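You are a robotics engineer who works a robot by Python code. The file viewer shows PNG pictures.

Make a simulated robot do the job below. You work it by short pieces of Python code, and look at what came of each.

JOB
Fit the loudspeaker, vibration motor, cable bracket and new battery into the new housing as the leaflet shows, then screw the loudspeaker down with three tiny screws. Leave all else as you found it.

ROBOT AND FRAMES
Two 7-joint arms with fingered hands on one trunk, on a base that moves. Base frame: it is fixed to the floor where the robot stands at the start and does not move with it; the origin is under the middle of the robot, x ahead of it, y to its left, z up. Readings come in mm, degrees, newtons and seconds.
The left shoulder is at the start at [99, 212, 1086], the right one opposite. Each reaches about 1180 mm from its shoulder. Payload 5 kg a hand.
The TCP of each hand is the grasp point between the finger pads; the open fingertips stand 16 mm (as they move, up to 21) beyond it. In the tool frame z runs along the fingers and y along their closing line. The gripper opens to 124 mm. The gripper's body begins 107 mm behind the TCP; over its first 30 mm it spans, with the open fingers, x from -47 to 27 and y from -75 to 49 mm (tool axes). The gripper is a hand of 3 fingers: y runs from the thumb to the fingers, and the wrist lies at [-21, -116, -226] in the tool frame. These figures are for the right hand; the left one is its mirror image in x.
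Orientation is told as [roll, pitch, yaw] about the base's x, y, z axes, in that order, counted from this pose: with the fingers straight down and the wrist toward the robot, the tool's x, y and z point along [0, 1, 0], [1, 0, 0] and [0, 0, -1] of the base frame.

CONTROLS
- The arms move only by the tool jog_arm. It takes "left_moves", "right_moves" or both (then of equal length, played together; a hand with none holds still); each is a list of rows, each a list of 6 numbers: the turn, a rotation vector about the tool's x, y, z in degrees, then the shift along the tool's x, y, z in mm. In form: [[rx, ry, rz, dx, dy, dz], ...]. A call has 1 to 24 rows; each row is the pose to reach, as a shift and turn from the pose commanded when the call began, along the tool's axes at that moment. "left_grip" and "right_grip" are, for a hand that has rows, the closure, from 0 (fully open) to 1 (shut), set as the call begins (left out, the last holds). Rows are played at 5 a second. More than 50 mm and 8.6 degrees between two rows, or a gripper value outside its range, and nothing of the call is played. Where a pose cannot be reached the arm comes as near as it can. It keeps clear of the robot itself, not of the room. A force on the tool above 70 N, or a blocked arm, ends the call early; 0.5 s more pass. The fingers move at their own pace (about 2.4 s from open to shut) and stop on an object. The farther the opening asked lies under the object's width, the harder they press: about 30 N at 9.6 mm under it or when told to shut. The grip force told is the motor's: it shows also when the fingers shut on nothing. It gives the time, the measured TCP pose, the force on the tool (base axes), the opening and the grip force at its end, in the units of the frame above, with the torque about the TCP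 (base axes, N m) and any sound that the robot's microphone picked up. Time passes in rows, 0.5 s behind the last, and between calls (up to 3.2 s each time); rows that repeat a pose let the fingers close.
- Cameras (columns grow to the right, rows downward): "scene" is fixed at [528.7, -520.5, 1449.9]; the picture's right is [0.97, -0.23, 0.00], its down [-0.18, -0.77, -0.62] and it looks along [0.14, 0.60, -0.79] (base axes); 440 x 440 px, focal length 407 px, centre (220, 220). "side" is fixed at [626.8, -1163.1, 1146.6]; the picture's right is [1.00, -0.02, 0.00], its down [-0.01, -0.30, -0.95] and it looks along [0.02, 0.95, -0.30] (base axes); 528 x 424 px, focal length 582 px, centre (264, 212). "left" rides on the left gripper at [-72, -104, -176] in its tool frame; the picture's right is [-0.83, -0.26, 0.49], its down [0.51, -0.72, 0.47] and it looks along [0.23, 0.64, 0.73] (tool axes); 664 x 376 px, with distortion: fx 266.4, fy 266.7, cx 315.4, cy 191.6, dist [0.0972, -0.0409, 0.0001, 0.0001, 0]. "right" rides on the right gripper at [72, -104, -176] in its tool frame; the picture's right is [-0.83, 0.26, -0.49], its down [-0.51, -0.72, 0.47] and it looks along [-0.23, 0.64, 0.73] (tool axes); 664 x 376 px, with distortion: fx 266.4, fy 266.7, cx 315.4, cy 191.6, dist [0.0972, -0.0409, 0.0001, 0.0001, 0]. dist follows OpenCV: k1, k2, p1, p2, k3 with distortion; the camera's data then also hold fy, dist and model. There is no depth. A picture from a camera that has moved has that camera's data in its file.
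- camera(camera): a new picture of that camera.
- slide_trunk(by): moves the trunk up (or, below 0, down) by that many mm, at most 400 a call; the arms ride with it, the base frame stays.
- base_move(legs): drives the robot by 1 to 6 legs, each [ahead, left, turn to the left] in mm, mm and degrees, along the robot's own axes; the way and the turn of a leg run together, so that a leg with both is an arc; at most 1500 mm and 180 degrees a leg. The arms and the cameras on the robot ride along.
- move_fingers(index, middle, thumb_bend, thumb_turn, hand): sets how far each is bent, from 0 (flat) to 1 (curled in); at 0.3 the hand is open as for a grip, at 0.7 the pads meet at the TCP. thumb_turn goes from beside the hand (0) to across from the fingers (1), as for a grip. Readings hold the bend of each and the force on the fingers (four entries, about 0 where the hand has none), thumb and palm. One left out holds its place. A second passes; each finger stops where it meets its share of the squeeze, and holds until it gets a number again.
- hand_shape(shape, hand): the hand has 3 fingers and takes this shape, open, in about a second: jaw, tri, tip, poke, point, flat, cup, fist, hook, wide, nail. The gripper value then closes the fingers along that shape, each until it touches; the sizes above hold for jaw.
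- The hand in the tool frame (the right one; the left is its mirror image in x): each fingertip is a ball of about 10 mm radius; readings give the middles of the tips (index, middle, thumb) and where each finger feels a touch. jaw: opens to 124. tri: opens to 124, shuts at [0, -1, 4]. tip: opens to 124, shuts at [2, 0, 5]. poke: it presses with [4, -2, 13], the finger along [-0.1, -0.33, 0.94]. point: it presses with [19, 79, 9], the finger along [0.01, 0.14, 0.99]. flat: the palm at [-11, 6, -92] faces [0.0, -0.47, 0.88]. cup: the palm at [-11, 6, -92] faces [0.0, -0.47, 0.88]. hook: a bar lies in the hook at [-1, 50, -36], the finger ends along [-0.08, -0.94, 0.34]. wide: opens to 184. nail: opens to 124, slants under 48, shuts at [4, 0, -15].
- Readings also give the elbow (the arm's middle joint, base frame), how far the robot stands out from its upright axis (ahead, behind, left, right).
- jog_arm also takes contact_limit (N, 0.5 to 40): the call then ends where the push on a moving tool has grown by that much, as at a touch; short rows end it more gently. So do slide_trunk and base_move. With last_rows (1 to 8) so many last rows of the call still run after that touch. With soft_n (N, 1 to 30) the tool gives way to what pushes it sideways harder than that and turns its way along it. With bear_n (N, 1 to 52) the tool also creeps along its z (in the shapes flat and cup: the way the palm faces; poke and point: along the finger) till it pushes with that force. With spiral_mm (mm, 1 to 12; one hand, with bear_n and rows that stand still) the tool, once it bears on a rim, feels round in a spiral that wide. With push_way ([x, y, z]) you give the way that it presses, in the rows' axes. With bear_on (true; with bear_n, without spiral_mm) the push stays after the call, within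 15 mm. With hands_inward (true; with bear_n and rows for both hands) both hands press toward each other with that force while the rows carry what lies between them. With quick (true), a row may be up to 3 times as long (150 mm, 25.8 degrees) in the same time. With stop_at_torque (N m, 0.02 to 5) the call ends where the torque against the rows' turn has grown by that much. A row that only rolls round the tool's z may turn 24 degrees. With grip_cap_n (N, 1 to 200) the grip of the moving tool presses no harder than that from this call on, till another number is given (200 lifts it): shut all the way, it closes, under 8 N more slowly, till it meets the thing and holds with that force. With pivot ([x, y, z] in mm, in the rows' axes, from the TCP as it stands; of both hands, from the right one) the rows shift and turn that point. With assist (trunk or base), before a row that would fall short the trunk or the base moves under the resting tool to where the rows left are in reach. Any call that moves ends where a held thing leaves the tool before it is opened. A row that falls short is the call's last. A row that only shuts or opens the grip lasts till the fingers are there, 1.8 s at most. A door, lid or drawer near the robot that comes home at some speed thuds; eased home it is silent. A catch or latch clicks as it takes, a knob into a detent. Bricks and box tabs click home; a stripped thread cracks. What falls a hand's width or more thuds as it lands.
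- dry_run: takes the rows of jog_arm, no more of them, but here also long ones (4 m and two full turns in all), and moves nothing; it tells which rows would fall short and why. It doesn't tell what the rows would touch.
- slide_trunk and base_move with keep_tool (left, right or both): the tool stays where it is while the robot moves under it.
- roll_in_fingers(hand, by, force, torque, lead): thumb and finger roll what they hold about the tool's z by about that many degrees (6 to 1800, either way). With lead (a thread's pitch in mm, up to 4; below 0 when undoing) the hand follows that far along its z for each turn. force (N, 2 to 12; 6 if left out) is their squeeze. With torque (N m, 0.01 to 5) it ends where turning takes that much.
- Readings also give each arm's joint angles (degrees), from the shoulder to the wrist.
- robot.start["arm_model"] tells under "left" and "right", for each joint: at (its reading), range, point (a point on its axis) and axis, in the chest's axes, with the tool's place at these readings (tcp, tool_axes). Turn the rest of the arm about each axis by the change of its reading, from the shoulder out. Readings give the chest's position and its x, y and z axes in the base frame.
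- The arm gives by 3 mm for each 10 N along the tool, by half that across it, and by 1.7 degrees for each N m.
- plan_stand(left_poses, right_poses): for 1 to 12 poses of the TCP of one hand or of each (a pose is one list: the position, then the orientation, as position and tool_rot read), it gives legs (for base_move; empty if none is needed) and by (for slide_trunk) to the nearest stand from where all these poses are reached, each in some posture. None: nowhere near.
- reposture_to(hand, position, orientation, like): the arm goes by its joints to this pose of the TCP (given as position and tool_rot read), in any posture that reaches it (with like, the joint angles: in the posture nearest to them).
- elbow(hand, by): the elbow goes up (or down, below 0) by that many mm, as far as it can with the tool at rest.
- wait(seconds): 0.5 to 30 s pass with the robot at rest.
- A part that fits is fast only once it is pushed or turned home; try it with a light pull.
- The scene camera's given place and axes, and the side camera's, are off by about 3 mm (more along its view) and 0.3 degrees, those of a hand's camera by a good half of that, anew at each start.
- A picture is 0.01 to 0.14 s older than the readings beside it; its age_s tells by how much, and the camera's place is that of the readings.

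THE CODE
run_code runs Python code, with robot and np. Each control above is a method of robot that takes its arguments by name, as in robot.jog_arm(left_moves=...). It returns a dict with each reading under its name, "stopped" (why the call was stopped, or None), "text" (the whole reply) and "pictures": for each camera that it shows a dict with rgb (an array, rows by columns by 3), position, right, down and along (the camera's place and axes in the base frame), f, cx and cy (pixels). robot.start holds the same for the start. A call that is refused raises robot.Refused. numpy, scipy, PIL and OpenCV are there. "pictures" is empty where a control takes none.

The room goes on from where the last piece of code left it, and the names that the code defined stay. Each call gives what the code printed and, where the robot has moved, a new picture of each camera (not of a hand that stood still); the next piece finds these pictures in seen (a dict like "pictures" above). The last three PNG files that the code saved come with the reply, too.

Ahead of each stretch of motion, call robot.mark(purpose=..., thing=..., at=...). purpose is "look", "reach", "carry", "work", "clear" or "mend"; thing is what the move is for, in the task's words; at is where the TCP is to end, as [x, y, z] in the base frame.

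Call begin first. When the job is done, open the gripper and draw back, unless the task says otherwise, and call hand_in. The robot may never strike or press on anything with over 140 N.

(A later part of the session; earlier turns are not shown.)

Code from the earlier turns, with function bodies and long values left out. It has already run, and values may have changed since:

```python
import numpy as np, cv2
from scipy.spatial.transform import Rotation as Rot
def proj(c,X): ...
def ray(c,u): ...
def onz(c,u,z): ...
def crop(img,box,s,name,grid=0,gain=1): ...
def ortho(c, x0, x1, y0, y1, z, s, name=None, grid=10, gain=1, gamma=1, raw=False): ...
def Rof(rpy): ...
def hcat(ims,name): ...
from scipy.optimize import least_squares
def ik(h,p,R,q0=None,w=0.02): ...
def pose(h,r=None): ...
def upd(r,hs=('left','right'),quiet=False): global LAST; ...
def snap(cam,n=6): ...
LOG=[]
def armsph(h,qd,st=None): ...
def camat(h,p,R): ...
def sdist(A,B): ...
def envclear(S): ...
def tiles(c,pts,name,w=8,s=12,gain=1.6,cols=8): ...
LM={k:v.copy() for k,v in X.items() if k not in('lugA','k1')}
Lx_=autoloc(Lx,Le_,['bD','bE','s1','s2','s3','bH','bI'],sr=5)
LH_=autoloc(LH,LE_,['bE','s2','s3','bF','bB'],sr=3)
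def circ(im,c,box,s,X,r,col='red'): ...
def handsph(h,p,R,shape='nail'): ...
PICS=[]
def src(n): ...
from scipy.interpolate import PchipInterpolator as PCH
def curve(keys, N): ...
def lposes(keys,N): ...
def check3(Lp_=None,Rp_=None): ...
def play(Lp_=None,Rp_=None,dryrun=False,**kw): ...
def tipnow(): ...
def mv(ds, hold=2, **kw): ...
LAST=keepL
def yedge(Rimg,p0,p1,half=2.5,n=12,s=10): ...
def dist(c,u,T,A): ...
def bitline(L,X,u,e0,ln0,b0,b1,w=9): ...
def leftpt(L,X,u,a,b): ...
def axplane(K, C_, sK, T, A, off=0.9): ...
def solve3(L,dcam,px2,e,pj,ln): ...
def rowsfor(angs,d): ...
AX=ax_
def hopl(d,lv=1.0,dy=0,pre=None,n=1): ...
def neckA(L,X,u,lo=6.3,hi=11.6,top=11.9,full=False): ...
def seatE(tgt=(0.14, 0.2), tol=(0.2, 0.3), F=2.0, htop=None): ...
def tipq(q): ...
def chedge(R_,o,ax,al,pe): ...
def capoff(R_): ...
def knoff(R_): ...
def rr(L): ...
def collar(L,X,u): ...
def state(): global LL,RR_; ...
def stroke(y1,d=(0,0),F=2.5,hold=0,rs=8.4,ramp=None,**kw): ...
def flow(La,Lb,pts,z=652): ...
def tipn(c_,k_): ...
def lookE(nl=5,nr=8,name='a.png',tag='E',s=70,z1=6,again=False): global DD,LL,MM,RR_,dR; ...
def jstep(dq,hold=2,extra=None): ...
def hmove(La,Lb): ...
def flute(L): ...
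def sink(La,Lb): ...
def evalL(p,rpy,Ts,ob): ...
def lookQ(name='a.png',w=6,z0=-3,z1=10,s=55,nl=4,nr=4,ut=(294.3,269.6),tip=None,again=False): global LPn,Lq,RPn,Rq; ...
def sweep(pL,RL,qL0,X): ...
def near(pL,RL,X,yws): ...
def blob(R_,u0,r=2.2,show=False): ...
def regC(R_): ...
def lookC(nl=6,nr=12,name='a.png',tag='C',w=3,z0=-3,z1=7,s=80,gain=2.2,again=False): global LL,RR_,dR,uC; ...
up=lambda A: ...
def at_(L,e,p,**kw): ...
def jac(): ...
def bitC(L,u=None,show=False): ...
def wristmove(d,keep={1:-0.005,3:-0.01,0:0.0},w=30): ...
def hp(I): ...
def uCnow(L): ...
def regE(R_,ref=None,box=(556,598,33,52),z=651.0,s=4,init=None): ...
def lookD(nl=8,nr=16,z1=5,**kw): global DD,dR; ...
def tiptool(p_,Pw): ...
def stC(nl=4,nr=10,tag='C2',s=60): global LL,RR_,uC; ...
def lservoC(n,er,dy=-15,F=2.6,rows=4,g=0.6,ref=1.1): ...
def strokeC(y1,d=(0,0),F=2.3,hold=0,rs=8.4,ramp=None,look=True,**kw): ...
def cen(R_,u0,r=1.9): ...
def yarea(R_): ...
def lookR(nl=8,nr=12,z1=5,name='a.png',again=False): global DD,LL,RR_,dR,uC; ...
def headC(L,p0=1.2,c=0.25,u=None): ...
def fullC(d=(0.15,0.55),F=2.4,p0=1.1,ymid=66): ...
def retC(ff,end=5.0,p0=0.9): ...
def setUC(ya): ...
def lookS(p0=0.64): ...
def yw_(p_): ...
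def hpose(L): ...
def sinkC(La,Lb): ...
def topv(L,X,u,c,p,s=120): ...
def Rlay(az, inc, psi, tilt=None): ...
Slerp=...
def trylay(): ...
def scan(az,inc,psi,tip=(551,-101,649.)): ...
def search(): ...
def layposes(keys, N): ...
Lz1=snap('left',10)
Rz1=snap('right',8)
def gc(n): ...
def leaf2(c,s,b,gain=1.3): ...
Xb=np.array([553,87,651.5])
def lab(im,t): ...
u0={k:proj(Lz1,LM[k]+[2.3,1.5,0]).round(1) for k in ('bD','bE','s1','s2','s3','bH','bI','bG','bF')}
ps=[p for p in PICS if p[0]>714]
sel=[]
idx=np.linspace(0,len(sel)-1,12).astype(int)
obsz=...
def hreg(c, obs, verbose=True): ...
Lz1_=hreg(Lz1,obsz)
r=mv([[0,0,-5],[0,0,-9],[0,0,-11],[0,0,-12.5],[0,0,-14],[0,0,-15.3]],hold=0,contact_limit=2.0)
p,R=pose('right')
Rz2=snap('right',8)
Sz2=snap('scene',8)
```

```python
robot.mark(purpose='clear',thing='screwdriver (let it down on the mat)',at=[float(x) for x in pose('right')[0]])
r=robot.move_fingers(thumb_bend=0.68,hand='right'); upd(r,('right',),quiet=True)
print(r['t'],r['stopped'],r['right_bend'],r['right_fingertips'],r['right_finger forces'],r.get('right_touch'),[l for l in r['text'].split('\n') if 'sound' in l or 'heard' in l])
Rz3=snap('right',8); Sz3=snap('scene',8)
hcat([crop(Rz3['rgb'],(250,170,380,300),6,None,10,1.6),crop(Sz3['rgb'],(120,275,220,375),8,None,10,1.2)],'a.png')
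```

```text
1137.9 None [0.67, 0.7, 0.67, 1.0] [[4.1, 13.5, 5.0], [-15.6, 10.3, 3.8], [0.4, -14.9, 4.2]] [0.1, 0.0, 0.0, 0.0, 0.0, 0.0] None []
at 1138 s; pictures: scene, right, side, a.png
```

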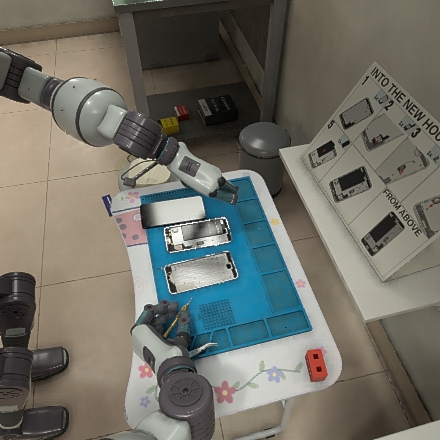

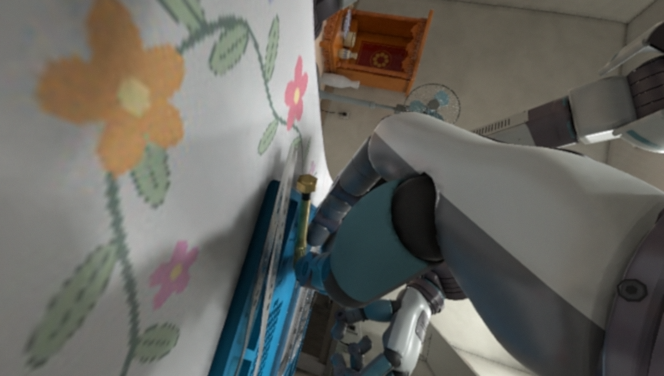

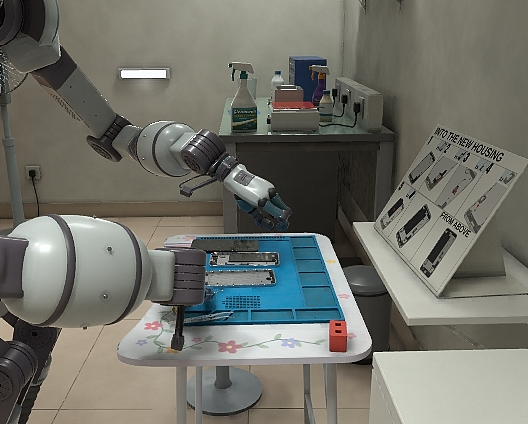

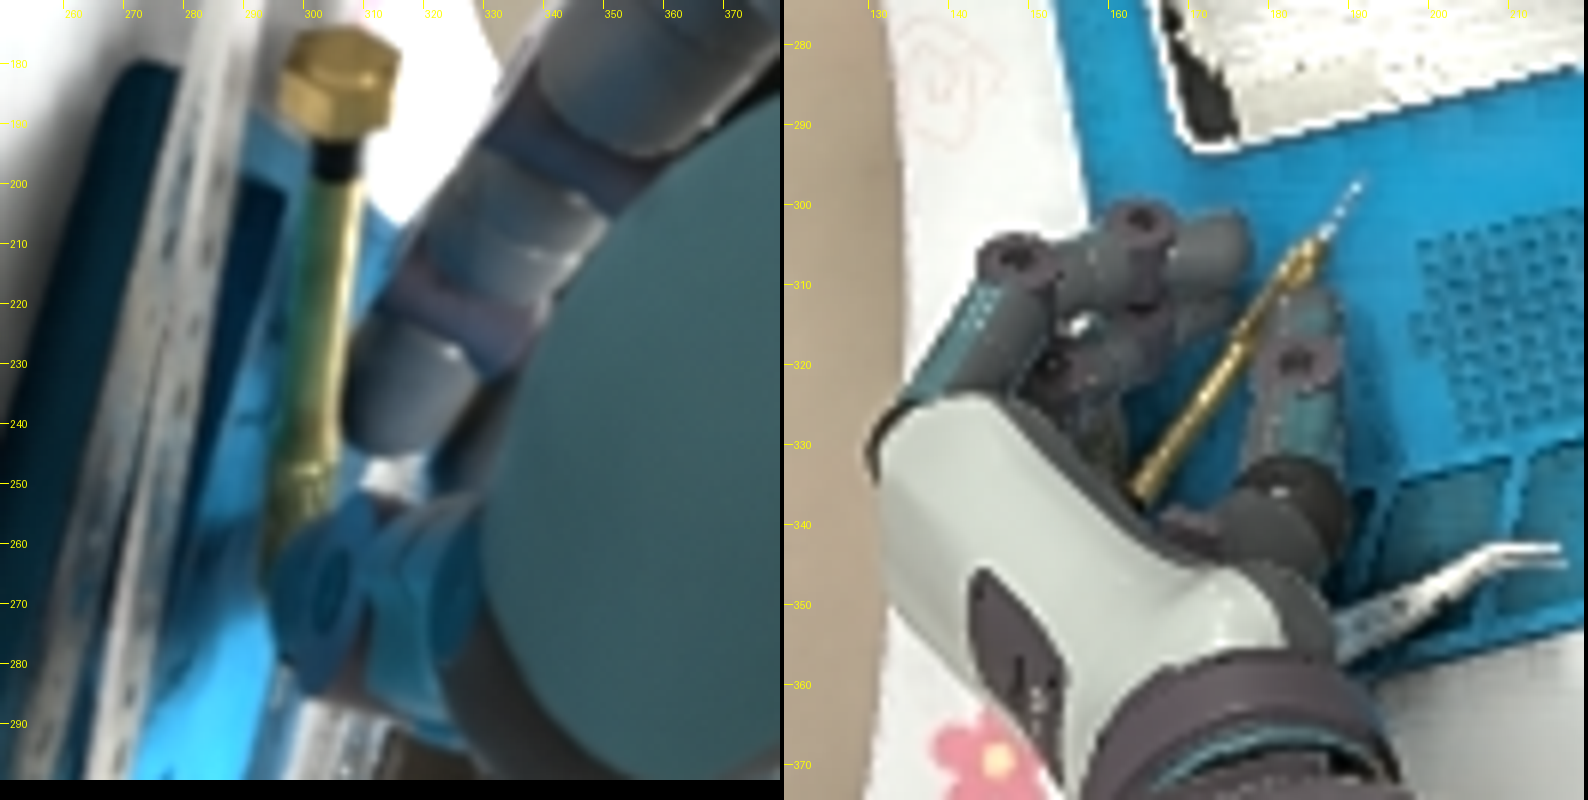

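```python
s0=robot.start['pictures']['scene']
print('tip',onz(Sz3,(191.5,296.3),652.5),'shaft',onz(Sz3,(164,335.5),652.5),'cap',onz(Rz3,(305.5,183),651.5))
for n in range(74,81): print(gc(n)[:1000])
for l in LOG:
    if 79<l['t']<91 and 'left_position' in l: print(l['t'],l['left_position'],l['left_tool_rot'],l['left_fingertips'],l.get('left_touch'),l['left_wrist_force'])
for l in LOG:
    if 112<l['t']<122 and 'right_position' in l: print(l['t'],l['right_position'],l['right_tool_rot'],l['right_shape'],l['right_fingertips'],l.get('right_touch'),l['right_wrist_force'])
```

```text
tip [ 563.51 -100.85  652.5 ] shaft [ 492.44 -175.19  652.5 ] cap [ 479.63 -174.28  651.5 ]
## code74

EL=lambda u:q((420,100),4,u); ER=lambda u:q((190,130),5,(u[0]-980,u[1]))
LB_=locate(LB,dict(bE=EL((652,1002)),s2=EL((824,1060)),s3=EL((697,1087)),pF=EL((543,897)),pB=EL((941,724))),{**LM,'pF':LM['bF']+[0,0,.4],'pB':LM['bB']+[0,0,.5]})
RB_=locate(RB,dict(bE=ER((1135,330)),bD=ER((1024,486)),s3=ER((1091,313)),pB=ER((1163,590)),pC=ER((1251,771))),{**LM,'pC':LM['bC']+[0,0,.5],'pB':LM['bB']+[0,0,.5]})
BLc,e1=tri([(LB_,EL((343,716))),(RB_,ER((1366,342)))]); BRc,e2=tri([(LB_,EL((803,631))),(RB_,ER((1253,555)))]); print(BLc,e1,BRc,e2,np.linalg.norm(BLc-BRc))
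for z in (668,670,672,674): print(z,onz(LB_,EL((412,140)),z),onz(LB_,EL((145,262)),z))
ortho(LB_,555,680,35,110,669.5,8,'a.png',10,1.8)


## code75

r=shift('right',[[-1.5,0.7,-2],[-1.5,0.7,-4]]+[[-1.5,0.7,-4-i*1.2] for i in range(1,9)],contact_limit=1.8)
RC=snap('right',8); LC=snap('left',8)
LC_=autoloc(LC,LB_,['bE','s2','s3','bF','bB'],sr=3)
RC_=autoloc(RC,RB_,['bE','bD','s3','bB','bC','k1'],sr=4)
tg={'L':np.array([567.4,95.3,653.2]),'R':np.array([567.9,52.5,653.2])}
hcat([mark(LC_,tg,(420,100,664,376),4,None,1.8),mark(RC_,tg,(190,130,370,300),5,None,1.8)],'a.png')


## code76

r=shift('right',[[0,0,0.3],[0,0,1],[0,0,2]],right_grip=0.64)
RD=snap('right',8); LD=snap('left',8)
LD_=autoloc(LD,LB_,['bE','s2','s3','bF','bB'],sr=3)
RD_=autoloc(RD,RB_,['bE','bD','s3','bB','bC','k1'],sr=4)
hcat([ortho(LD_,530,690,15,110,653.2,6.5,None,10,1.8),ortho(RD_,530,690,15,110,653.2,6.5,None,10,1.8)],'a.png')


## code77

Rp_=Rof([0,13,91]); tp=np.array([4.6,19.3,-14.5]); tg=np.array([612,73,666.5])-Rp_@tp; print(tg)
robot.mark(purpose='work',thing='new battery',at=[float(v) for v in tg-[0,0,3]])
p,R=pose('right')
r=go(right=[(p+[0,-4,8],Rof([1,3,91.5])),(tg+[0,0,2],Rof([0,11,91])),(tg,Rp_)],n=5,right_grip=0.85)
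r=upd(robot.jog_arm(right_moves=[[0,0,0,0,0,0]]*5,bear_n=7),('right',))
r=shift('right',[[0.6,0,0],[1.3,0,0],[1.3,0,0]],bear_n=6)
RE=snap('right',8); LE=snap('left',8)
LE_=autoloc(LE,LB_,['bE','s2','s3','bF','bB'],sr=3)
RE_=autoloc(RE,RB_,['bE','bD','s3','bB','bC','k1'],sr=4)
hcat([ortho(LE_,530,690,15,110,653.2,6.5,None,10,1.8),ortho(RE_,530,690,15,110,653.2,6.5,None,10,1.8)],'a.png')


## code78

p,R=pose('right')
robot.mark(purpose='work',thing='vibration motor',at=[612,15,653])
r=shift('right',[[-1,-3,5],[-3,-18,7],[-6,-33,5],[-6.5,-35.5,2]],quiet=True)
r=upd(robot.jog_arm(right_moves=[[0,0,0,0,0,0]]*5,bear_n=3.5),('right',))
LF=snap('left',8); LF_=autoloc(LF,LE_,['bE','s2','s3','bF','bB'],sr=3)
r=shift('right',[[-0.5,0.6,0],[-1,1.3,0],[-1,1.3,0]],bear_n=3.5)
LG=snap('left',8); LG_=autoloc(LG,LE_,['bE','s2','s3','bF','bB'],sr=3)
hcat([mark(c,{'g':LM['bG']+[0,0,.5]},(605,195,664,245),9,None,1.4) for c in (LE_,LF_,LG_)],'a.png')


## code79

r=shift('right',[[-0.5,0.9,0],[-1,1.8,0],[-1,1.8,0]],bear_n=3.5)
LH=snap('left',8); LH_=autoloc(LH,LE_,['bE','s2','s3','bF','bB'],sr=3)
hcat([mark(c,{'g':LM['bG']+[0,0,.5]},(595,185,664,245),11,None,1.6) for c in (LG_,LH_)],'a.png')


## code80

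hcat([ortho(c,435,565,-200,-80,652,6.5,None,10,1.2) for c in (R6,Rn)],'a.png')
hcat([crop(S0['right']['rgb'],(250,212,314,272),12,None,10,1.2),crop(Lt['rgb'],(80,35,140,95),12,None,10,1.2)],'b.png')
crop(R6['rgb'],(0,120,230,210),8,'c.png',10,1.2)


81.3 [561.6, 83.2, 649.7] [-0.2, -1.1, -88.9] [[-6.2, 9.9, -13.9], [12.9, -4.0, -66.1], [-1.8, -13.3, -16.2]] [[-0.6, 2.3, -6.1], None, [0.3, -6.1, -5.7]] [-0.1, 0.4, 0.2]
81.5 [561.6, 83.2, 649.6] [-0.2, -1.1, -88.9] [[-6.2, 9.9, -13.9], [12.9, -4.0, -66.1], [-1.8, -13.3, -16.2]] [[-0.1, 3.1, -6.4], None, [0.1, -6.1, -5.8]] [-0.6, 0.3, 0.4]
83.7 [560.5, 82.5, 652.2] [-0.2, -1.0, -88.9] [[-4.8, 18.5, -14.0], [12.6, -4.4, -57.3], [-3.5, -22.5, -17.0]] [None, None, [-2.4, -24.0, -5.8]] [-1.5, -1.3, 2.6]
84.9 [561.8, 107.0, 655.5] [0.0, 13.9, -89.0] [[-4.8, 18.5, -14.0], [12.6, -4.4, -57.3], [-2.6, -18.7, -17.3]] None [-0.6, -0.4, -0.1]
86.7 [560.8, 107.6, 652.4] [0.1, 14.0, -88.9] [[-4.7, 17.9, -14.8], [12.6, -4.4, -57.3], [-2.6, -18.7, -17.3]] [[-4.9, 21.8, -6.1], None, None] [-0.5, -0.5, 5.2]
87.9 [562.5, 108.8, 653.6] [0.1, 13.9, -88.9] [[-5.2, 18.9, -14.2], [12.6, -4.4, -57.3], [-2.6, -18.7, -17.3]] [[-5.5, 23.1, -5.1], None, None] [-0.4, 0.6, 4.4]
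88.7 [562.7, 109.0, 653.6] [0.1, 13.9, -88.9] [[-5.2, 18.9, -14.2], [12.6, -4.4, -57.3], [-2.6, -18.7, -17.3]] [[-5.5, 23.0, -4.4], None, None] [-0.2, -0.9, 4.5]
89.5 [561.9, 110.0, 652.5] [0.1, 13.9, -88.9] [[-5.2, 18.9, -14.2], [12.6, -4.4, -57.3], [-2.6, -18.7, -17.3]] [[-5.6, 23.9, -5.2], None, None] [1.1, -1.5, 2.4]
90.3 [562.6, 109.9, 660.3] [0.1, 14.2, -88.9] [[-4.8, 19.2, -15.2], [12.6, -4.4, -57.3], [-2.6, -18.7, -17.3]] None [-0.4, 0.5, -1.1]
112.4 [616.7, 51.2, 656.4] [-0.3, 13.1, 91.0] nail [[5.1, 18.8, -14.4], [-13.0, -4.4, -57.3], [3.1, -22.8, -17.4]] None [0.0, 0.6, -0.2]
113.9 [616.9, 50.8, 652.6] [-0.2, 12.6, 91.0] nail [[5.0, 17.8, -14.6], [-13.0, -4.4, -57.3], [2.9, -19.7, -15.6]] [[9.0, 22.7, -5.4], None, None] [-0.3, 0.3, 7.4]
115.1 [619.1, 49.2, 653.0] [-0.2, 12.7, 91.1] nail [[5.0, 18.9, -14.6], [-13.0, -4.4, -57.3], [2.9, -19.7, -15.6]] [[9.4, 22.8, -4.9], None, None] [-2.2, -2.1, 7.2]
116.3 [612.3, 14.7, 654.1] [-0.3, 13.0, 91.0] nail [[4.2, 19.5, -14.6], [-13.0, -4.0, -56.5], [2.9, -19.7, -15.6]] [[8.7, 23.6, -5.4], None, None] [0.7, 0.5, 1.6]
118.2 [611.9, 14.3, 653.1] [-0.2, 12.9, 91.0] nail [[5.5, 19.0, -13.2], [-13.0, -4.0, -56.5], [2.9, -19.7, -15.6]] [[9.6, 23.5, -5.2], None, None] [0.1, -0.4, 4.0]
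119.6 [610.4, 14.6, 653.3] [-0.1, 12.8, 91.0] nail [[5.5, 19.0, -13.2], [-13.0, -4.0, -56.5], [3.7, -19.9, -17.1]] [[9.2, 23.8, -4.8], None, None] [0.1, 1.0, 5.8]
121.0 [610.3, 16.7, 653.9] [-0.1, 12.9, 91.0] nail [[5.5, 19.0, -13.2], [-13.0, -4.0, -56.5], [3.7, -19.9, -17.1]] [[9.8, 23.7, -5.2], None, None] [0.2, -0.2, 4.8]
at 1138 s; pictures: none, as the robot has not moved
```

```python
def tposes(pk,rk,N):
    # pk: (s,xyz) keys; rk: (s,R) keys, eased
    Ps=curve(pk,N); ss=[k[0] for k in rk]; u=PCH(ss,np.arange(len(rk)))(np.clip(np.arange(1,N+1)/N,ss[0],ss[-1]))
    sl=Slerp(np.arange(len(rk)),Rot.from_matrix([k[1] for k in rk]))
    return [(Ps[i],sl(np.clip(u[i],0,len(rk)-1)).as_matrix()) for i in range(N)]
DRV=False
pr,Rr=pose('right'); Rk_=Rof([0,-4,95]); BALL=np.array([5,1.3,3.6])
Cb=np.array([554.8,84.9,651.7])      # where to press, left camera's frame
pk_=Cb+[0,0,10]-Rk_@BALL; print(pk_)
RP=tposes([(0,pr),(0.16,pr+[0,1,28]),(0.55,[541,-35,728]),(1,pk_+[0,-2,30])],[(0,Rr),(0.13,Rr),(1,Rk_)],15)
check3(None,RP); check3(None,RP+[(pk_,Rk_)])
S1_=armsph('left',np.array(LAST['left_joint angles']))+handsph('left',*pose('left')); D_=sdist(S1_,handsph('right',pk_,Rk_)); print(np.unravel_index(D_.argmin(),D_.shape),D_.min())
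r=play(None,RP,dryrun=True)
```

```text
[559.92  83.79 665.2 ]
[(0, 16, 247), (0, 27, 242), (0, 38, 224), (0, 40, 200), (0, 40, 171), (0, 40, 140), (0, 40, 112), (0, 40, 88), (0, 40, 70), (0, 40, 54), (0, 40, 33), (0, 40, 15), (0, 40, 0), (0, 40, -10), (0, 40, -17)] {'left': (np.float64(0.0), np.float64(0.0)), 'right': (np.float64(23.9), np.float64(12.2))} {'left': [49.0, 44.0, -46.0, 118.0, 9.0, -47.0, 5.0], 'right': [82.0, 34.0, -78.0, 107.0, 78.0, -53.0, -32.0]}
[(0, 16, 247), (0, 27, 242), (0, 38, 224), (0, 40, 200), (0, 40, 171), (0, 40, 140), (0, 40, 112), (0, 40, 88), (0, 40, 70), (0, 40, 54), (0, 40, 33), (0, 40, 15), (0, 40, 0), (0, 40, -10), (0, 40, -17), (0, 11, -5)] {'left': (np.float64(0.0), np.float64(0.0)), 'right': (np.float64(30.1), np.float64(12.2))} {'left': [49.0, 44.0, -46.0, 118.0, 9.0, -47.0, 5.0], 'right': [81.0, 33.0, -79.0, 104.0, 77.0, -51.0, -35.0]}
(np.int64(13), np.int64(4)) -4.602425350645817
every row is in reach
right fingertips at the last pose, as now bent (base frame): [[554.0, 96.0, 691.0], [573.0, 94.0, 691.0], [560.0, 68.0, 690.0]]
at 1138 s; pictures: scene, side
```

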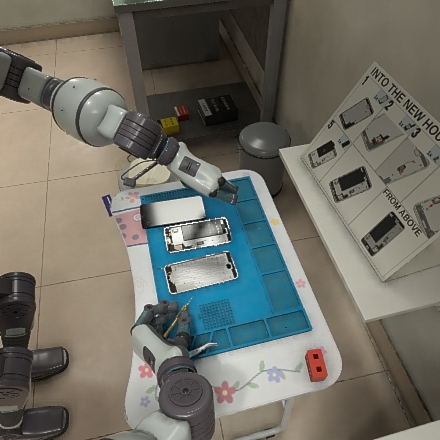

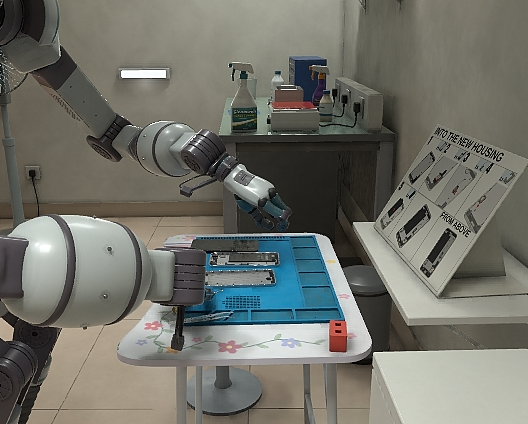

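```python
Rk_=Rof([0,-8,95]); pk_=Cb+[0,0,10]-Rk_@BALL
SR=[]
for dz in (0,25,45): SR+=handsph('right',pk_+[2,0,dz],Rk_)
qR=ik('right',pk_,Rk_,[81,33,-79,104,77,-51,-35])[0]; SR+=armsph('right',qR)
def search2():
    rng=np.random.default_rng(2); res=[]; v0=np.r_[pose('left')[0],LAST['left_tool_rot']]
    Q=np.array([[547,85,651.7],[540.6,81,651.3],[533,81,650.2],[540.6,51,651.3],[565,90,652]])
    for k in range(9000):
        v=np.array([rng.uniform(640,720),rng.uniform(130,200),rng.uniform(695,715),rng.uniform(20,38),rng.uniform(-26,-8),rng.uniform(-60,-40)])
        Rv=Rof(v[3:]); c=camat('left',v[:3],Rv); u=proj(c,Q)
        if u[:,0].max()>655 or u[:,1].min()<10 or u[:,1].max()>366: continue
        SL=handsph('left',v[:3],Rv); cl_=sdist(SL,SR).min()
        if cl_<25 or envclear(SL).min()<15: continue
        sc=np.linalg.norm(proj(c,Q[0]+[1,0,0])-u[0]); dn=(c['position']-Q[0]); dn/=np.linalg.norm(dn)
        ball=Cb+[0,0,10]-Q[0]; los=np.linalg.norm(ball-dn*(ball@dn))
        res.append((round(sc*dn[2]-0.006*np.linalg.norm(v[:3]-v0[:3])-0.02*np.linalg.norm(v[3:]-v0[3:]),2),round(sc,1),v.round().tolist(),c['position'].round().tolist(),round(cl_),round(los,1),u.round().astype(int).tolist()))
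    res.sort(key=lambda t:-t[0])
    for t_ in res[:8]: print(t_)
search2()
```

```text
(np.float64(2.25), np.float64(3.0), [698.0, 133.0, 714.0, 21.0, -12.0, -58.0], [518.0, 176.0, 827.0], 25, np.float64(10.2), [[612, 183], [630, 173], [654, 170], [619, 123], [565, 199]])
(np.float64(2.18), np.float64(3.0), [697.0, 156.0, 708.0, 23.0, -9.0, -55.0], [515.0, 179.0, 823.0], 27, np.float64(10.3), [[607, 141], [625, 130], [649, 126], [617, 79], [559, 160]])
(np.float64(2.07), np.float64(2.8), [695.0, 151.0, 715.0, 21.0, -9.0, -55.0], [517.0, 177.0, 836.0], 31, np.float64(10.1), [[605, 166], [622, 157], [645, 154], [616, 107], [559, 181]])
(np.float64(2.06), np.float64(3.1), [704.0, 160.0, 703.0, 25.0, -9.0, -59.0], [521.0, 194.0, 814.0], 32, np.float64(10.5), [[605, 102], [622, 89], [646, 82], [608, 42], [558, 127]])
(np.float64(2.06), np.float64(3.2), [702.0, 162.0, 697.0, 27.0, -10.0, -59.0], [515.0, 196.0, 800.0], 26, np.float64(10.9), [[596, 86], [613, 71], [638, 63], [600, 23], [548, 113]])
(np.float64(2.02), np.float64(3.2), [703.0, 171.0, 696.0, 27.0, -11.0, -58.0], [514.0, 201.0, 799.0], 31, np.float64(11.0), [[601, 75], [619, 61], [644, 52], [608, 13], [553, 103]])
(np.float64(2.01), np.float64(3.0), [692.0, 178.0, 706.0, 25.0, -9.0, -52.0], [507.0, 188.0, 817.0], 29, np.float64(10.8), [[605, 106], [624, 94], [648, 89], [620, 42], [556, 127]])
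(np.float64(2.01), np.float64(2.9), [696.0, 155.0, 713.0, 22.0, -14.0, -57.0], [512.0, 193.0, 820.0], 30, np.float64(10.7), [[609, 150], [627, 140], [651, 135], [618, 92], [562, 168]])
at 1138 s; pictures: none, as the robot has not moved
```

```python
Cb=np.array([555.6,84.9,651.7]); pk_=Cb+[0,0,10]-Rk_@BALL
pr,Rr=pose('right'); v0=np.r_[pose('left')[0],LAST['left_tool_rot']]
N_=22
RP=tposes([(0,pr),(0.12,pr+[0,1,28]),(0.55,[541,-30,722]),(1,pk_+[0,-2,26])],[(0,Rr),(0.09,Rr),(1,Rk_)],N_)
LP=lposes([(0,v0),(0.1,v0),(0.7,[696,161,708,24.5,-10,-55]),(1,[696,161,708,24.5,-10,-55])],N_)
check3(LP,RP)
cl_=[sdist(handsph('left',*a),handsph('right',*b)).min() for a,b in zip(LP,RP)]; assert min(cl_)>20,cl_
robot.mark(purpose='mend',thing='cable bracket, slid 4 mm off its boss',at=[float(x) for x in pk_])
r=play(LP,RP)
r=robot.hand_shape(shape='poke',hand='right'); upd(r,quiet=True); print(r['right_position'],r['right_tool_rot'],r['right_fingertips'],r['right_bend'])
Lz4=snap('left',10); Rz4=snap('right',8); Dz4=snap('side',8)
crop(Lz4['rgb'],(470,10,664,210),5,'a.png',10,1.2)
crop(Rz4['rgb'],(240,180,380,320),7,'b.png',10,1.3)
hcat([crop(robot.start['pictures']['side']['rgb'],(140,230,280,340),6,None,10,1.2),crop(Dz4['rgb'],(140,230,280,340),6,None,10,1.2)],'c.png')
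```

```text
[(0, 15, 247), (0, 26, 243), (0, 34, 232), (0, 40, 221), (0, 41, 209), (0, 42, 196), (0, 43, 182), (0, 44, 169), (0, 45, 157), (0, 46, 145), (0, 47, 134), (0, 47, 125), (0, 48, 117), (0, 49, 109), (0, 49, 99), (0, 49, 88), (0, 49, 76), (0, 49, 65), (0, 49, 56), (0, 47, 47), (0, 42, 40), (0, 36, 35)] {'left': (np.float64(4.3), np.float64(1.0)), 'right': (np.float64(15.4), np.float64(8.8))} {'left': [56.0, 50.0, -49.0, 115.0, 29.0, -44.0, -2.0], 'right': [83.0, 36.0, -80.0, 106.0, 83.0, -47.0, -37.0]}
Traceback (most recent call last):
  File "code737", line 9, in <module>
    r=play(LP,RP)
  File "code388", line 31, in play
    r=robot.jog_arm(**a,**kw); upd(r,quiet=True); p,R=pose('right')
Refused: row 3 steps farther than a row can; nothing moved
at 1138 s; pictures: scene, side
```

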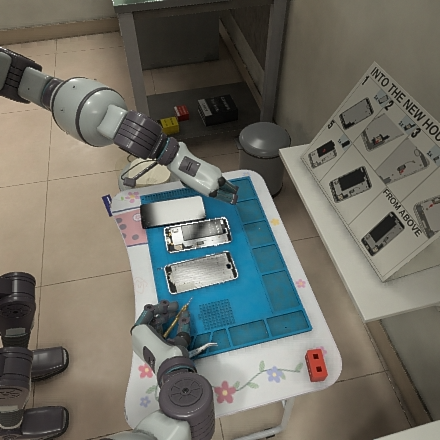

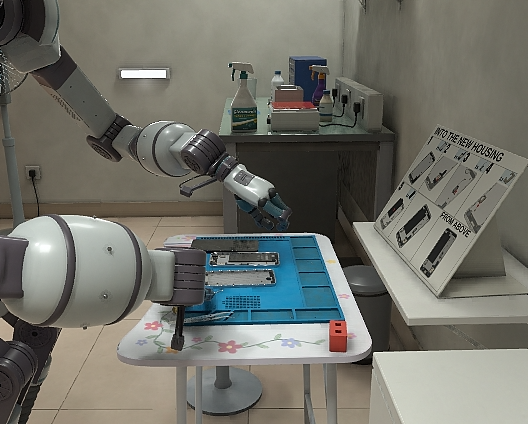

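```python
N_=18
Ps=curve([(0,pr),(0.14,pr+[0,1,28]),(0.55,[541,-30,722]),(1,pk_+[0,-2,26])],N_)
uu=np.clip((np.arange(1,N_+1)/N_-0.08)/0.92,0,1); uu=0.35*uu+0.65*(3*uu**2-2*uu**3); sl_=Slerp([0,1],Rot.from_matrix([Rr,Rk_]))
RP=[(Ps[i],sl_(min(uu[i],1)).as_matrix()) for i in range(N_)]
LP=lposes([(0,v0),(0.1,v0),(0.7,[696,161,708,24.5,-10,-55]),(1,[696,161,708,24.5,-10,-55])],N_)
check3(LP,RP)
cl_=[sdist(handsph('left',*a),handsph('right',*b)).min() for a,b in zip(LP,RP)]; assert min(cl_)>20,cl_
robot.mark(purpose='mend',thing='cable bracket, slid 4 mm off its boss',at=[float(x) for x in pk_])
r=play(LP,RP)
r=robot.hand_shape(shape='poke',hand='right'); upd(r,quiet=True); print(r['right_position'],r['right_tool_rot'],r['right_fingertips'],r['right_bend'])
Lz4=snap('left',10); Rz4=snap('right',8); Dz4=snap('side',8)
crop(Lz4['rgb'],(470,10,664,210),5,'a.png',10,1.2)
crop(Rz4['rgb'],(240,180,380,320),7,'b.png',10,1.3)
hcat([crop(robot.start['pictures']['side']['rgb'],(140,230,280,340),6,None,10,1.2),crop(Dz4['rgb'],(140,230,280,340),6,None,10,1.2)],'c.png')
```

```text
[(0, 15, 247), (0, 27, 242), (0, 35, 238), (0, 41, 230), (0, 42, 218), (0, 43, 203), (0, 44, 186), (0, 45, 169), (0, 47, 153), (0, 48, 138), (0, 48, 124), (0, 49, 110), (0, 49, 95), (0, 49, 79), (0, 49, 65), (0, 49, 54), (0, 43, 44), (0, 36, 35)] {'left': (np.float64(5.3), np.float64(1.2)), 'right': (np.float64(19.7), np.float64(6.2))} {'left': [56.0, 50.0, -49.0, 115.0, 29.0, -44.0, -2.0], 'right': [83.0, 35.0, -79.0, 106.0, 82.0, -48.0, -37.0]}
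t 1142.0 None L [695.9, 158.6, 708.9] [24.7, -9.9, -54.8] [0.2, 0.9, 0.0] [242.9, 564.5, 903.9] | R tip [563.3  86.8 641.5] yaw 95.1 [-0.6, 0.5, -0.1] [0.  0.1 0. ] [407.3, -461.2, 943.0] []
[559.4, 81.8, 691.8] [-0.1, -8.1, 95.4] [[3.1, 7.2, 5.9], [-13.0, -3.9, -49.4], [17.1, -1.5, -42.6]] [0.66, 0.9, 1.0, 0.9]
at 1144 s; pictures: scene, right, left, side, a.png, b.png, c.png
```

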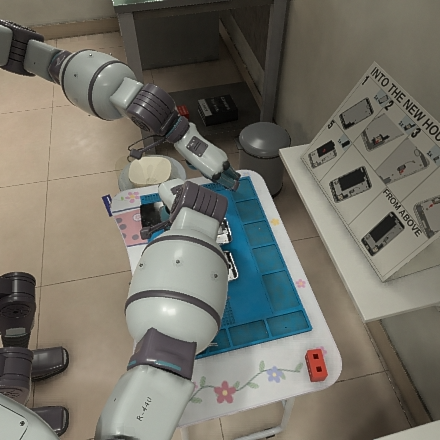

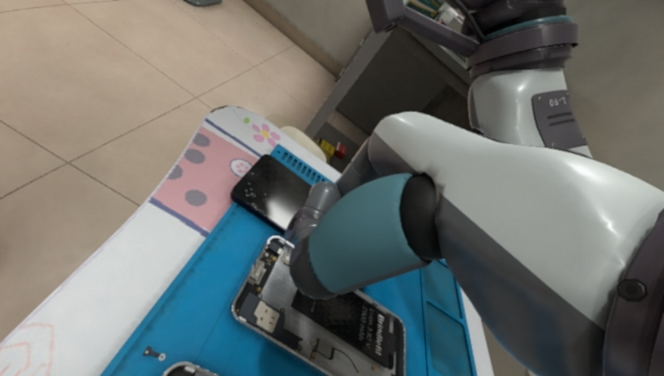

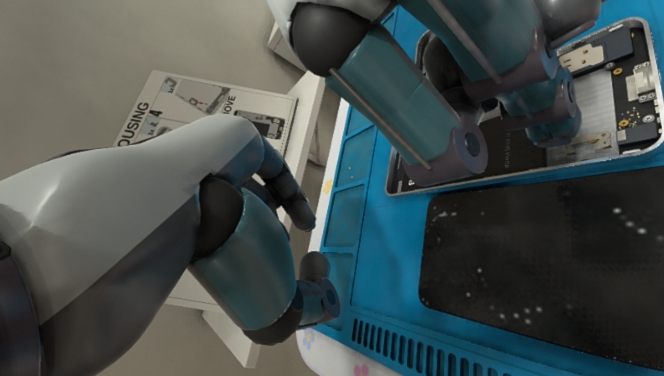

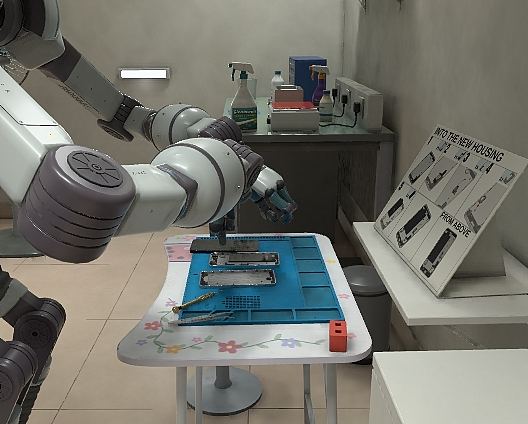

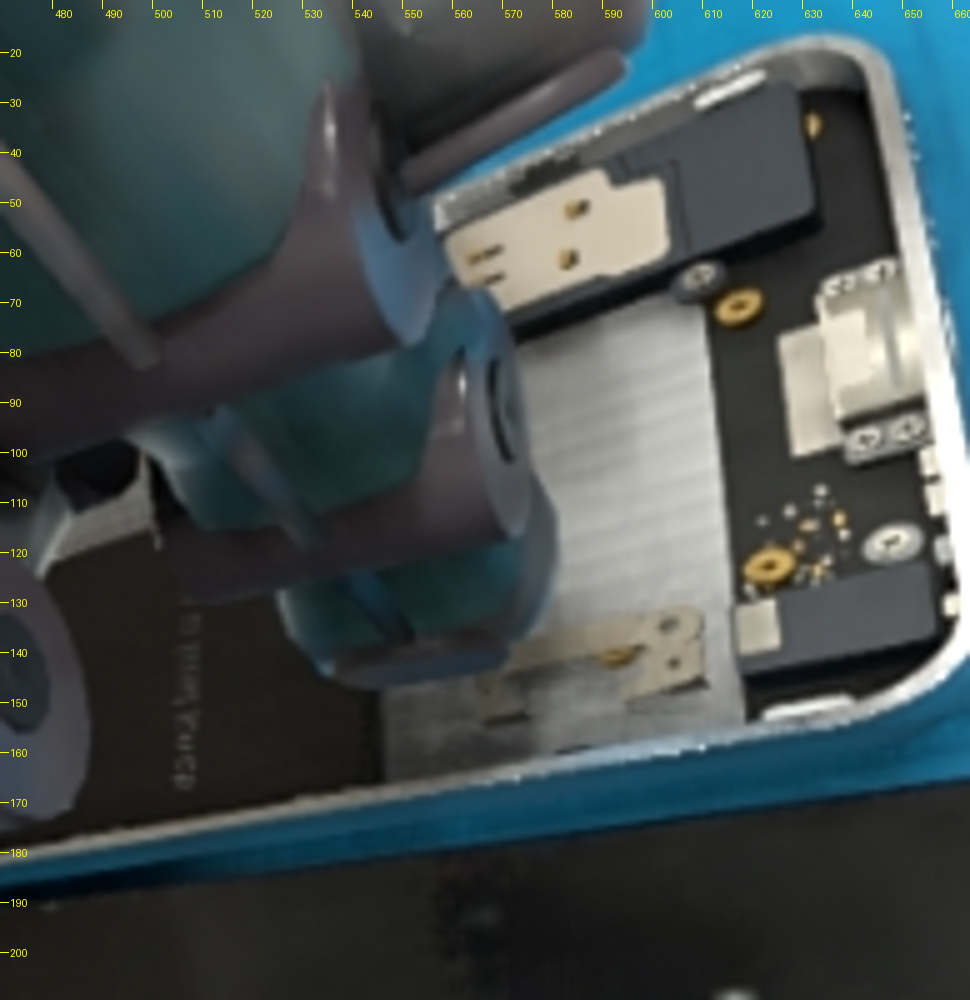

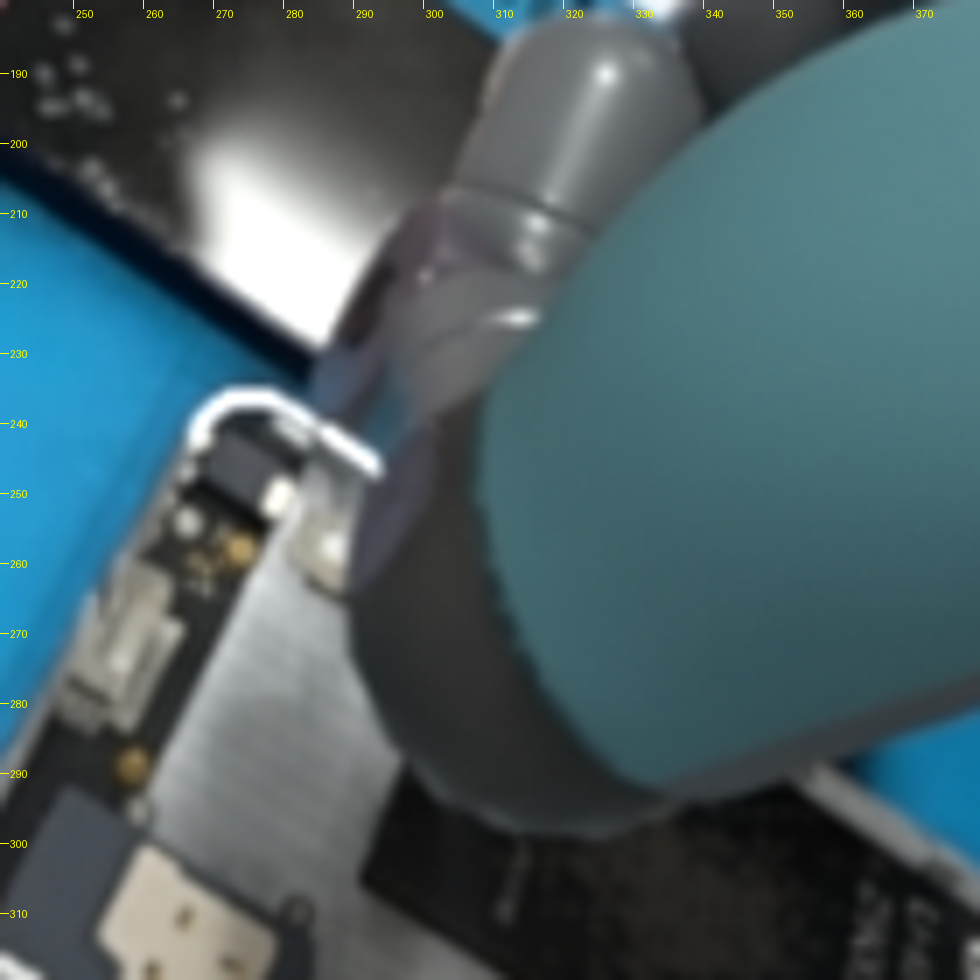

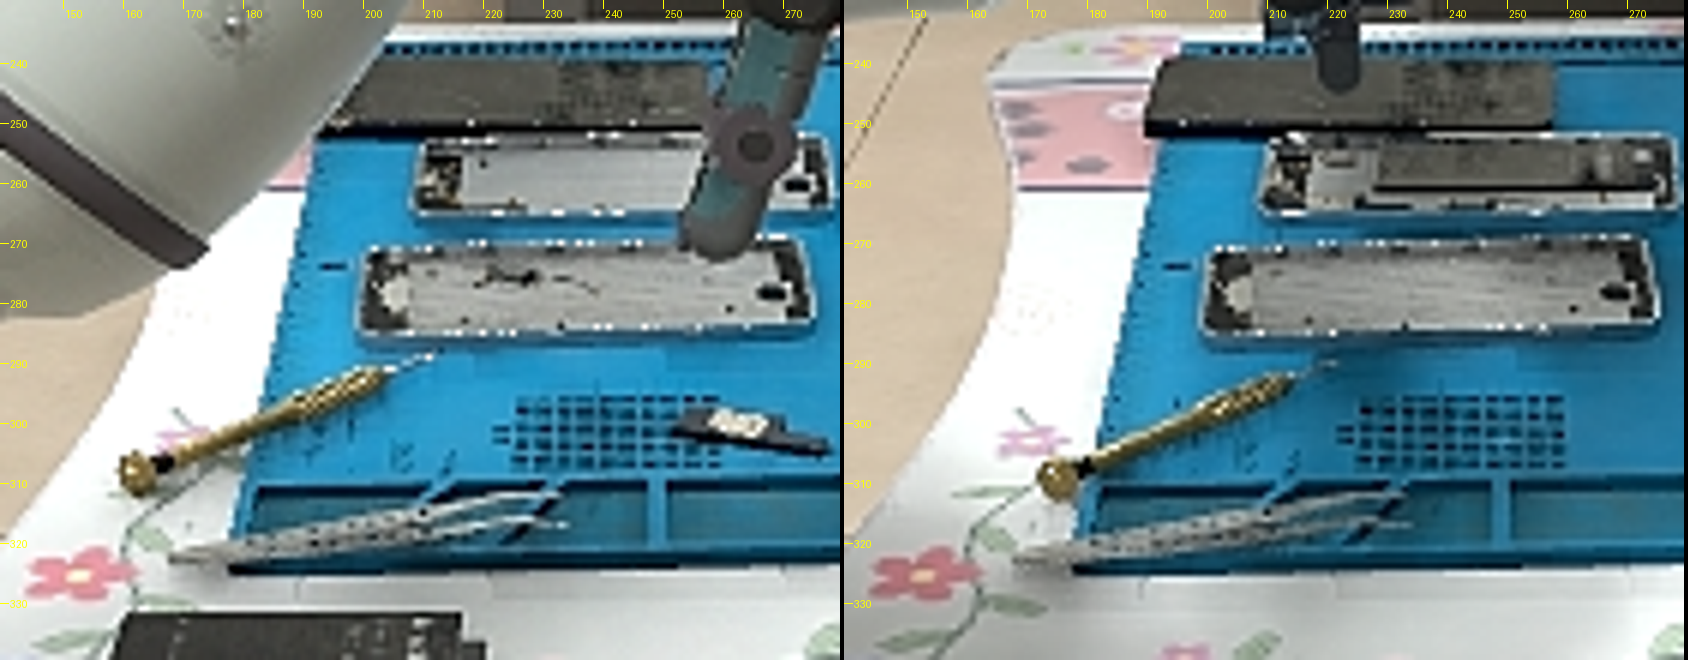

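```python
Lz4_=hreg(Lz4,dict(bD=(616.8,70.2),bE=(622.8,122.2),s3=(647.6,117.5),s2=(642.3,97),s1=(636.3,66.5)))
Rz4_=hreg(Rz4,dict(bE=(273.3,257.6),s3=(266,253.7),bD=(258.1,288.4)))
def toH(c,c_,X):
    A_=np.array([c[k] for k in ('right','down','along')]); B_=np.array([c_[k] for k in ('right','down','along')]); return c_['position']+B_.T@(A_@(X-np.array(c['position'])))
def ballnow(): p,R=pose('right'); return p+R@np.array(LAST['right_fingertips'][0])
B_=ballnow(); print(B_,'via right cam',toH(Rz4,Rz4_,B_),'via left cam',toH(Lz4,Lz4_,B_))
print('ring',onz(Lz4_,(602.8,134.1),651.7))
im=crop(Lz4['rgb'],(510,70,630,170),9,None,10,1.8); circ(im,Lz4,np.array((510,70,630,170)),9,B_,10)
im2=crop(Dz4['rgb'],(205,225,240,265),22,None,5,1.5); circ(im2,Dz4,np.array((205,225,240,265)),22,B_,10)
hcat([im,im2],'a.png')
```

```text
[-1.84 -1.77 -1.28 -0.06 -0.05  0.91] [-0.  -0.2  0.4 -0.1 -0.1  0.1 -0.5  0.2  0.1  0.1]
[-0.06  2.18  0.26 -0.01  0.01  0.98] [ 0.2  0.1 -0.2 -0.1  0.1 -0. ]
[555.57  89.43 686.97] via right cam [554.99  90.84 687.23] via left cam [553.2   86.98 685.62]
ring [544.87  83.61 651.7 ]
at 1144 s; pictures: a.png
```

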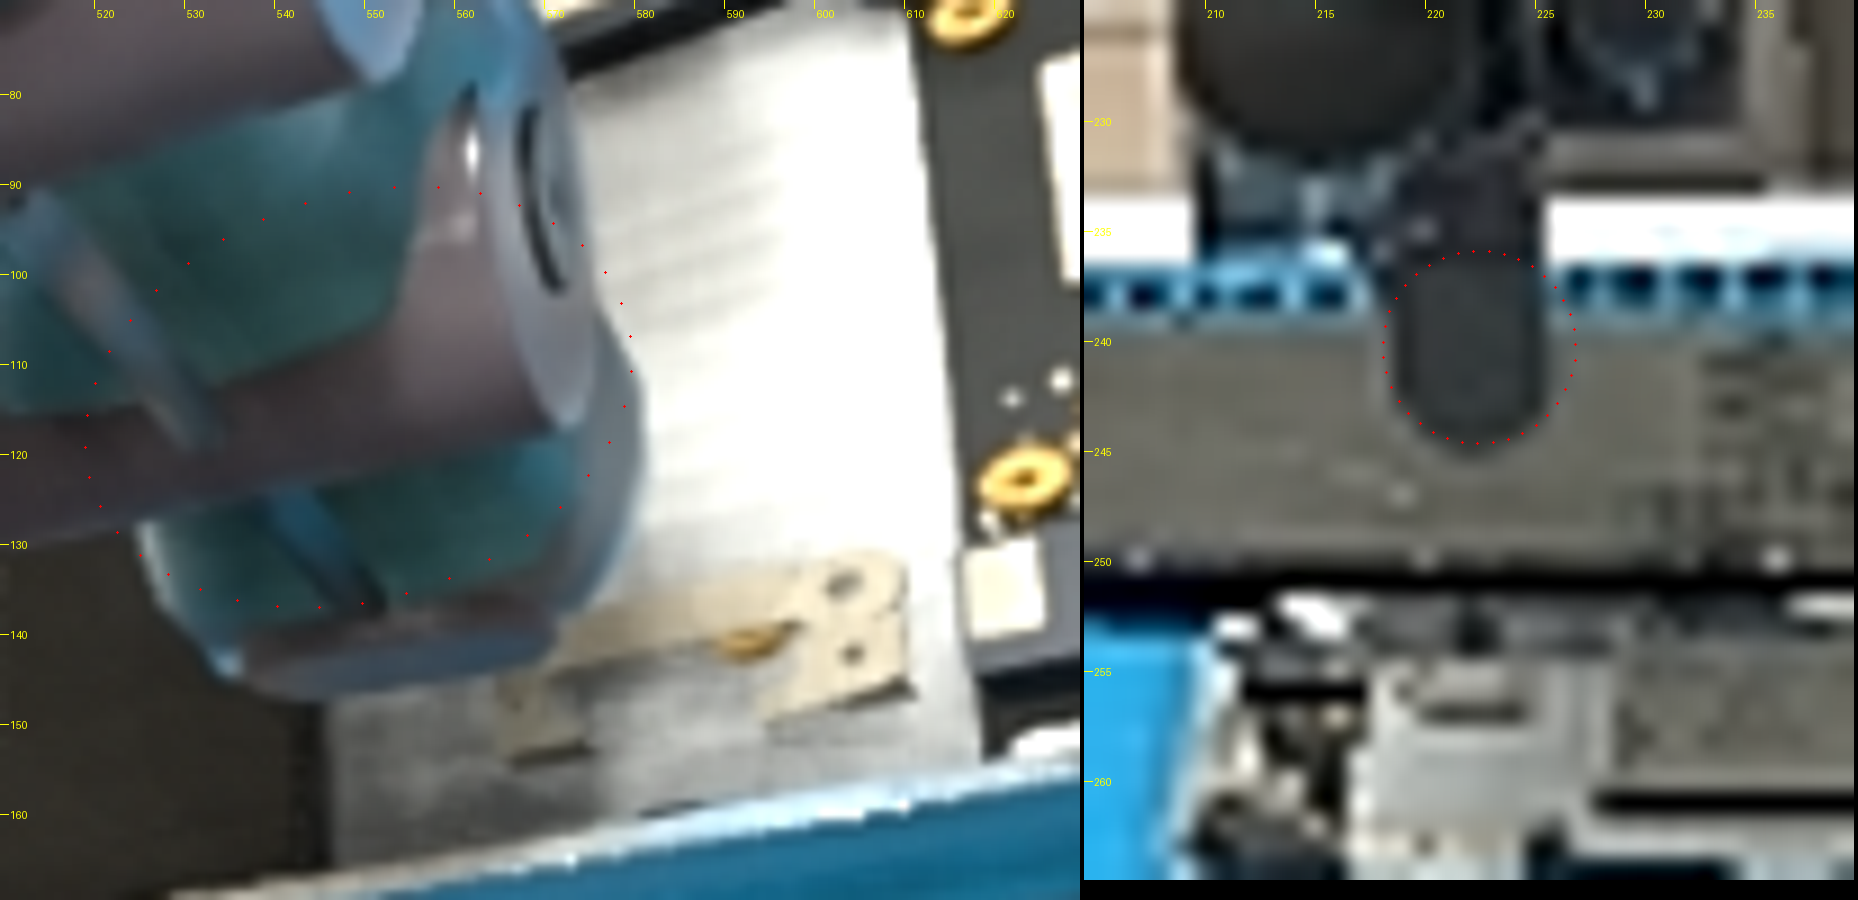

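```python
def ballH(Rc,Rc_):
    B=ballnow(); d=np.linalg.norm(B-np.array(Rc['position'])); u=proj(Rc,B)+np.array([-1.3,1.7]); return Rc_['position']+ray(Rc_,u)*d
bh=ballH(Rz4,Rz4_); print(bh)
d_=np.array([553.0,84.0,651.7+8.5])-bh; print(d_)
assert abs(d_[0])<3 and -8<d_[1]<-3
r=mv([[d_[0]*0.6,d_[1]*0.6,-10],[d_[0],d_[1],-19],[d_[0],d_[1],-21.5]],hold=0)
r=mv([[0,0,-1.3*i] for i in range(1,8)],hold=0,contact_limit=1.5)
print(ballnow().round(1),r['right_fingertips'][0],r.get('right_touch'))
Lz5=snap('left',10); Rz5=snap('right',8); Dz5=snap('side',8)
hcat([crop(Lz5['rgb'],(520,70,664,180),7,None,10,1.5),crop(Rz5['rgb'],(250,210,330,310),7.7,None,10,1.3)],'a.png')
crop(Dz5['rgb'],(205,235,240,270),22,'b.png',5,1.5)
```

```text
[554.87  89.56 686.06]
[ -1.87  -5.56 -25.86]
t 1144.6 None F [-0.6, 0.4, 0.2] ff [0.  0.1 0. ] tip [562.   81.5 619.4] []
t 1145.9 stopped in row 4 (right hand): the force on the tool changed by as much as was asked; the commanded pose now lies on the row's line, as far along as the tool got F [-0.6, 0.7, 0.5] ff [0. 0. 0.] tip [561.2  82.7 615.8] []
[552.8  78.7 662.6] [4.2, 0.8, 3.5] None
at 1159 s; pictures: scene, right, side, a.png, b.png
```

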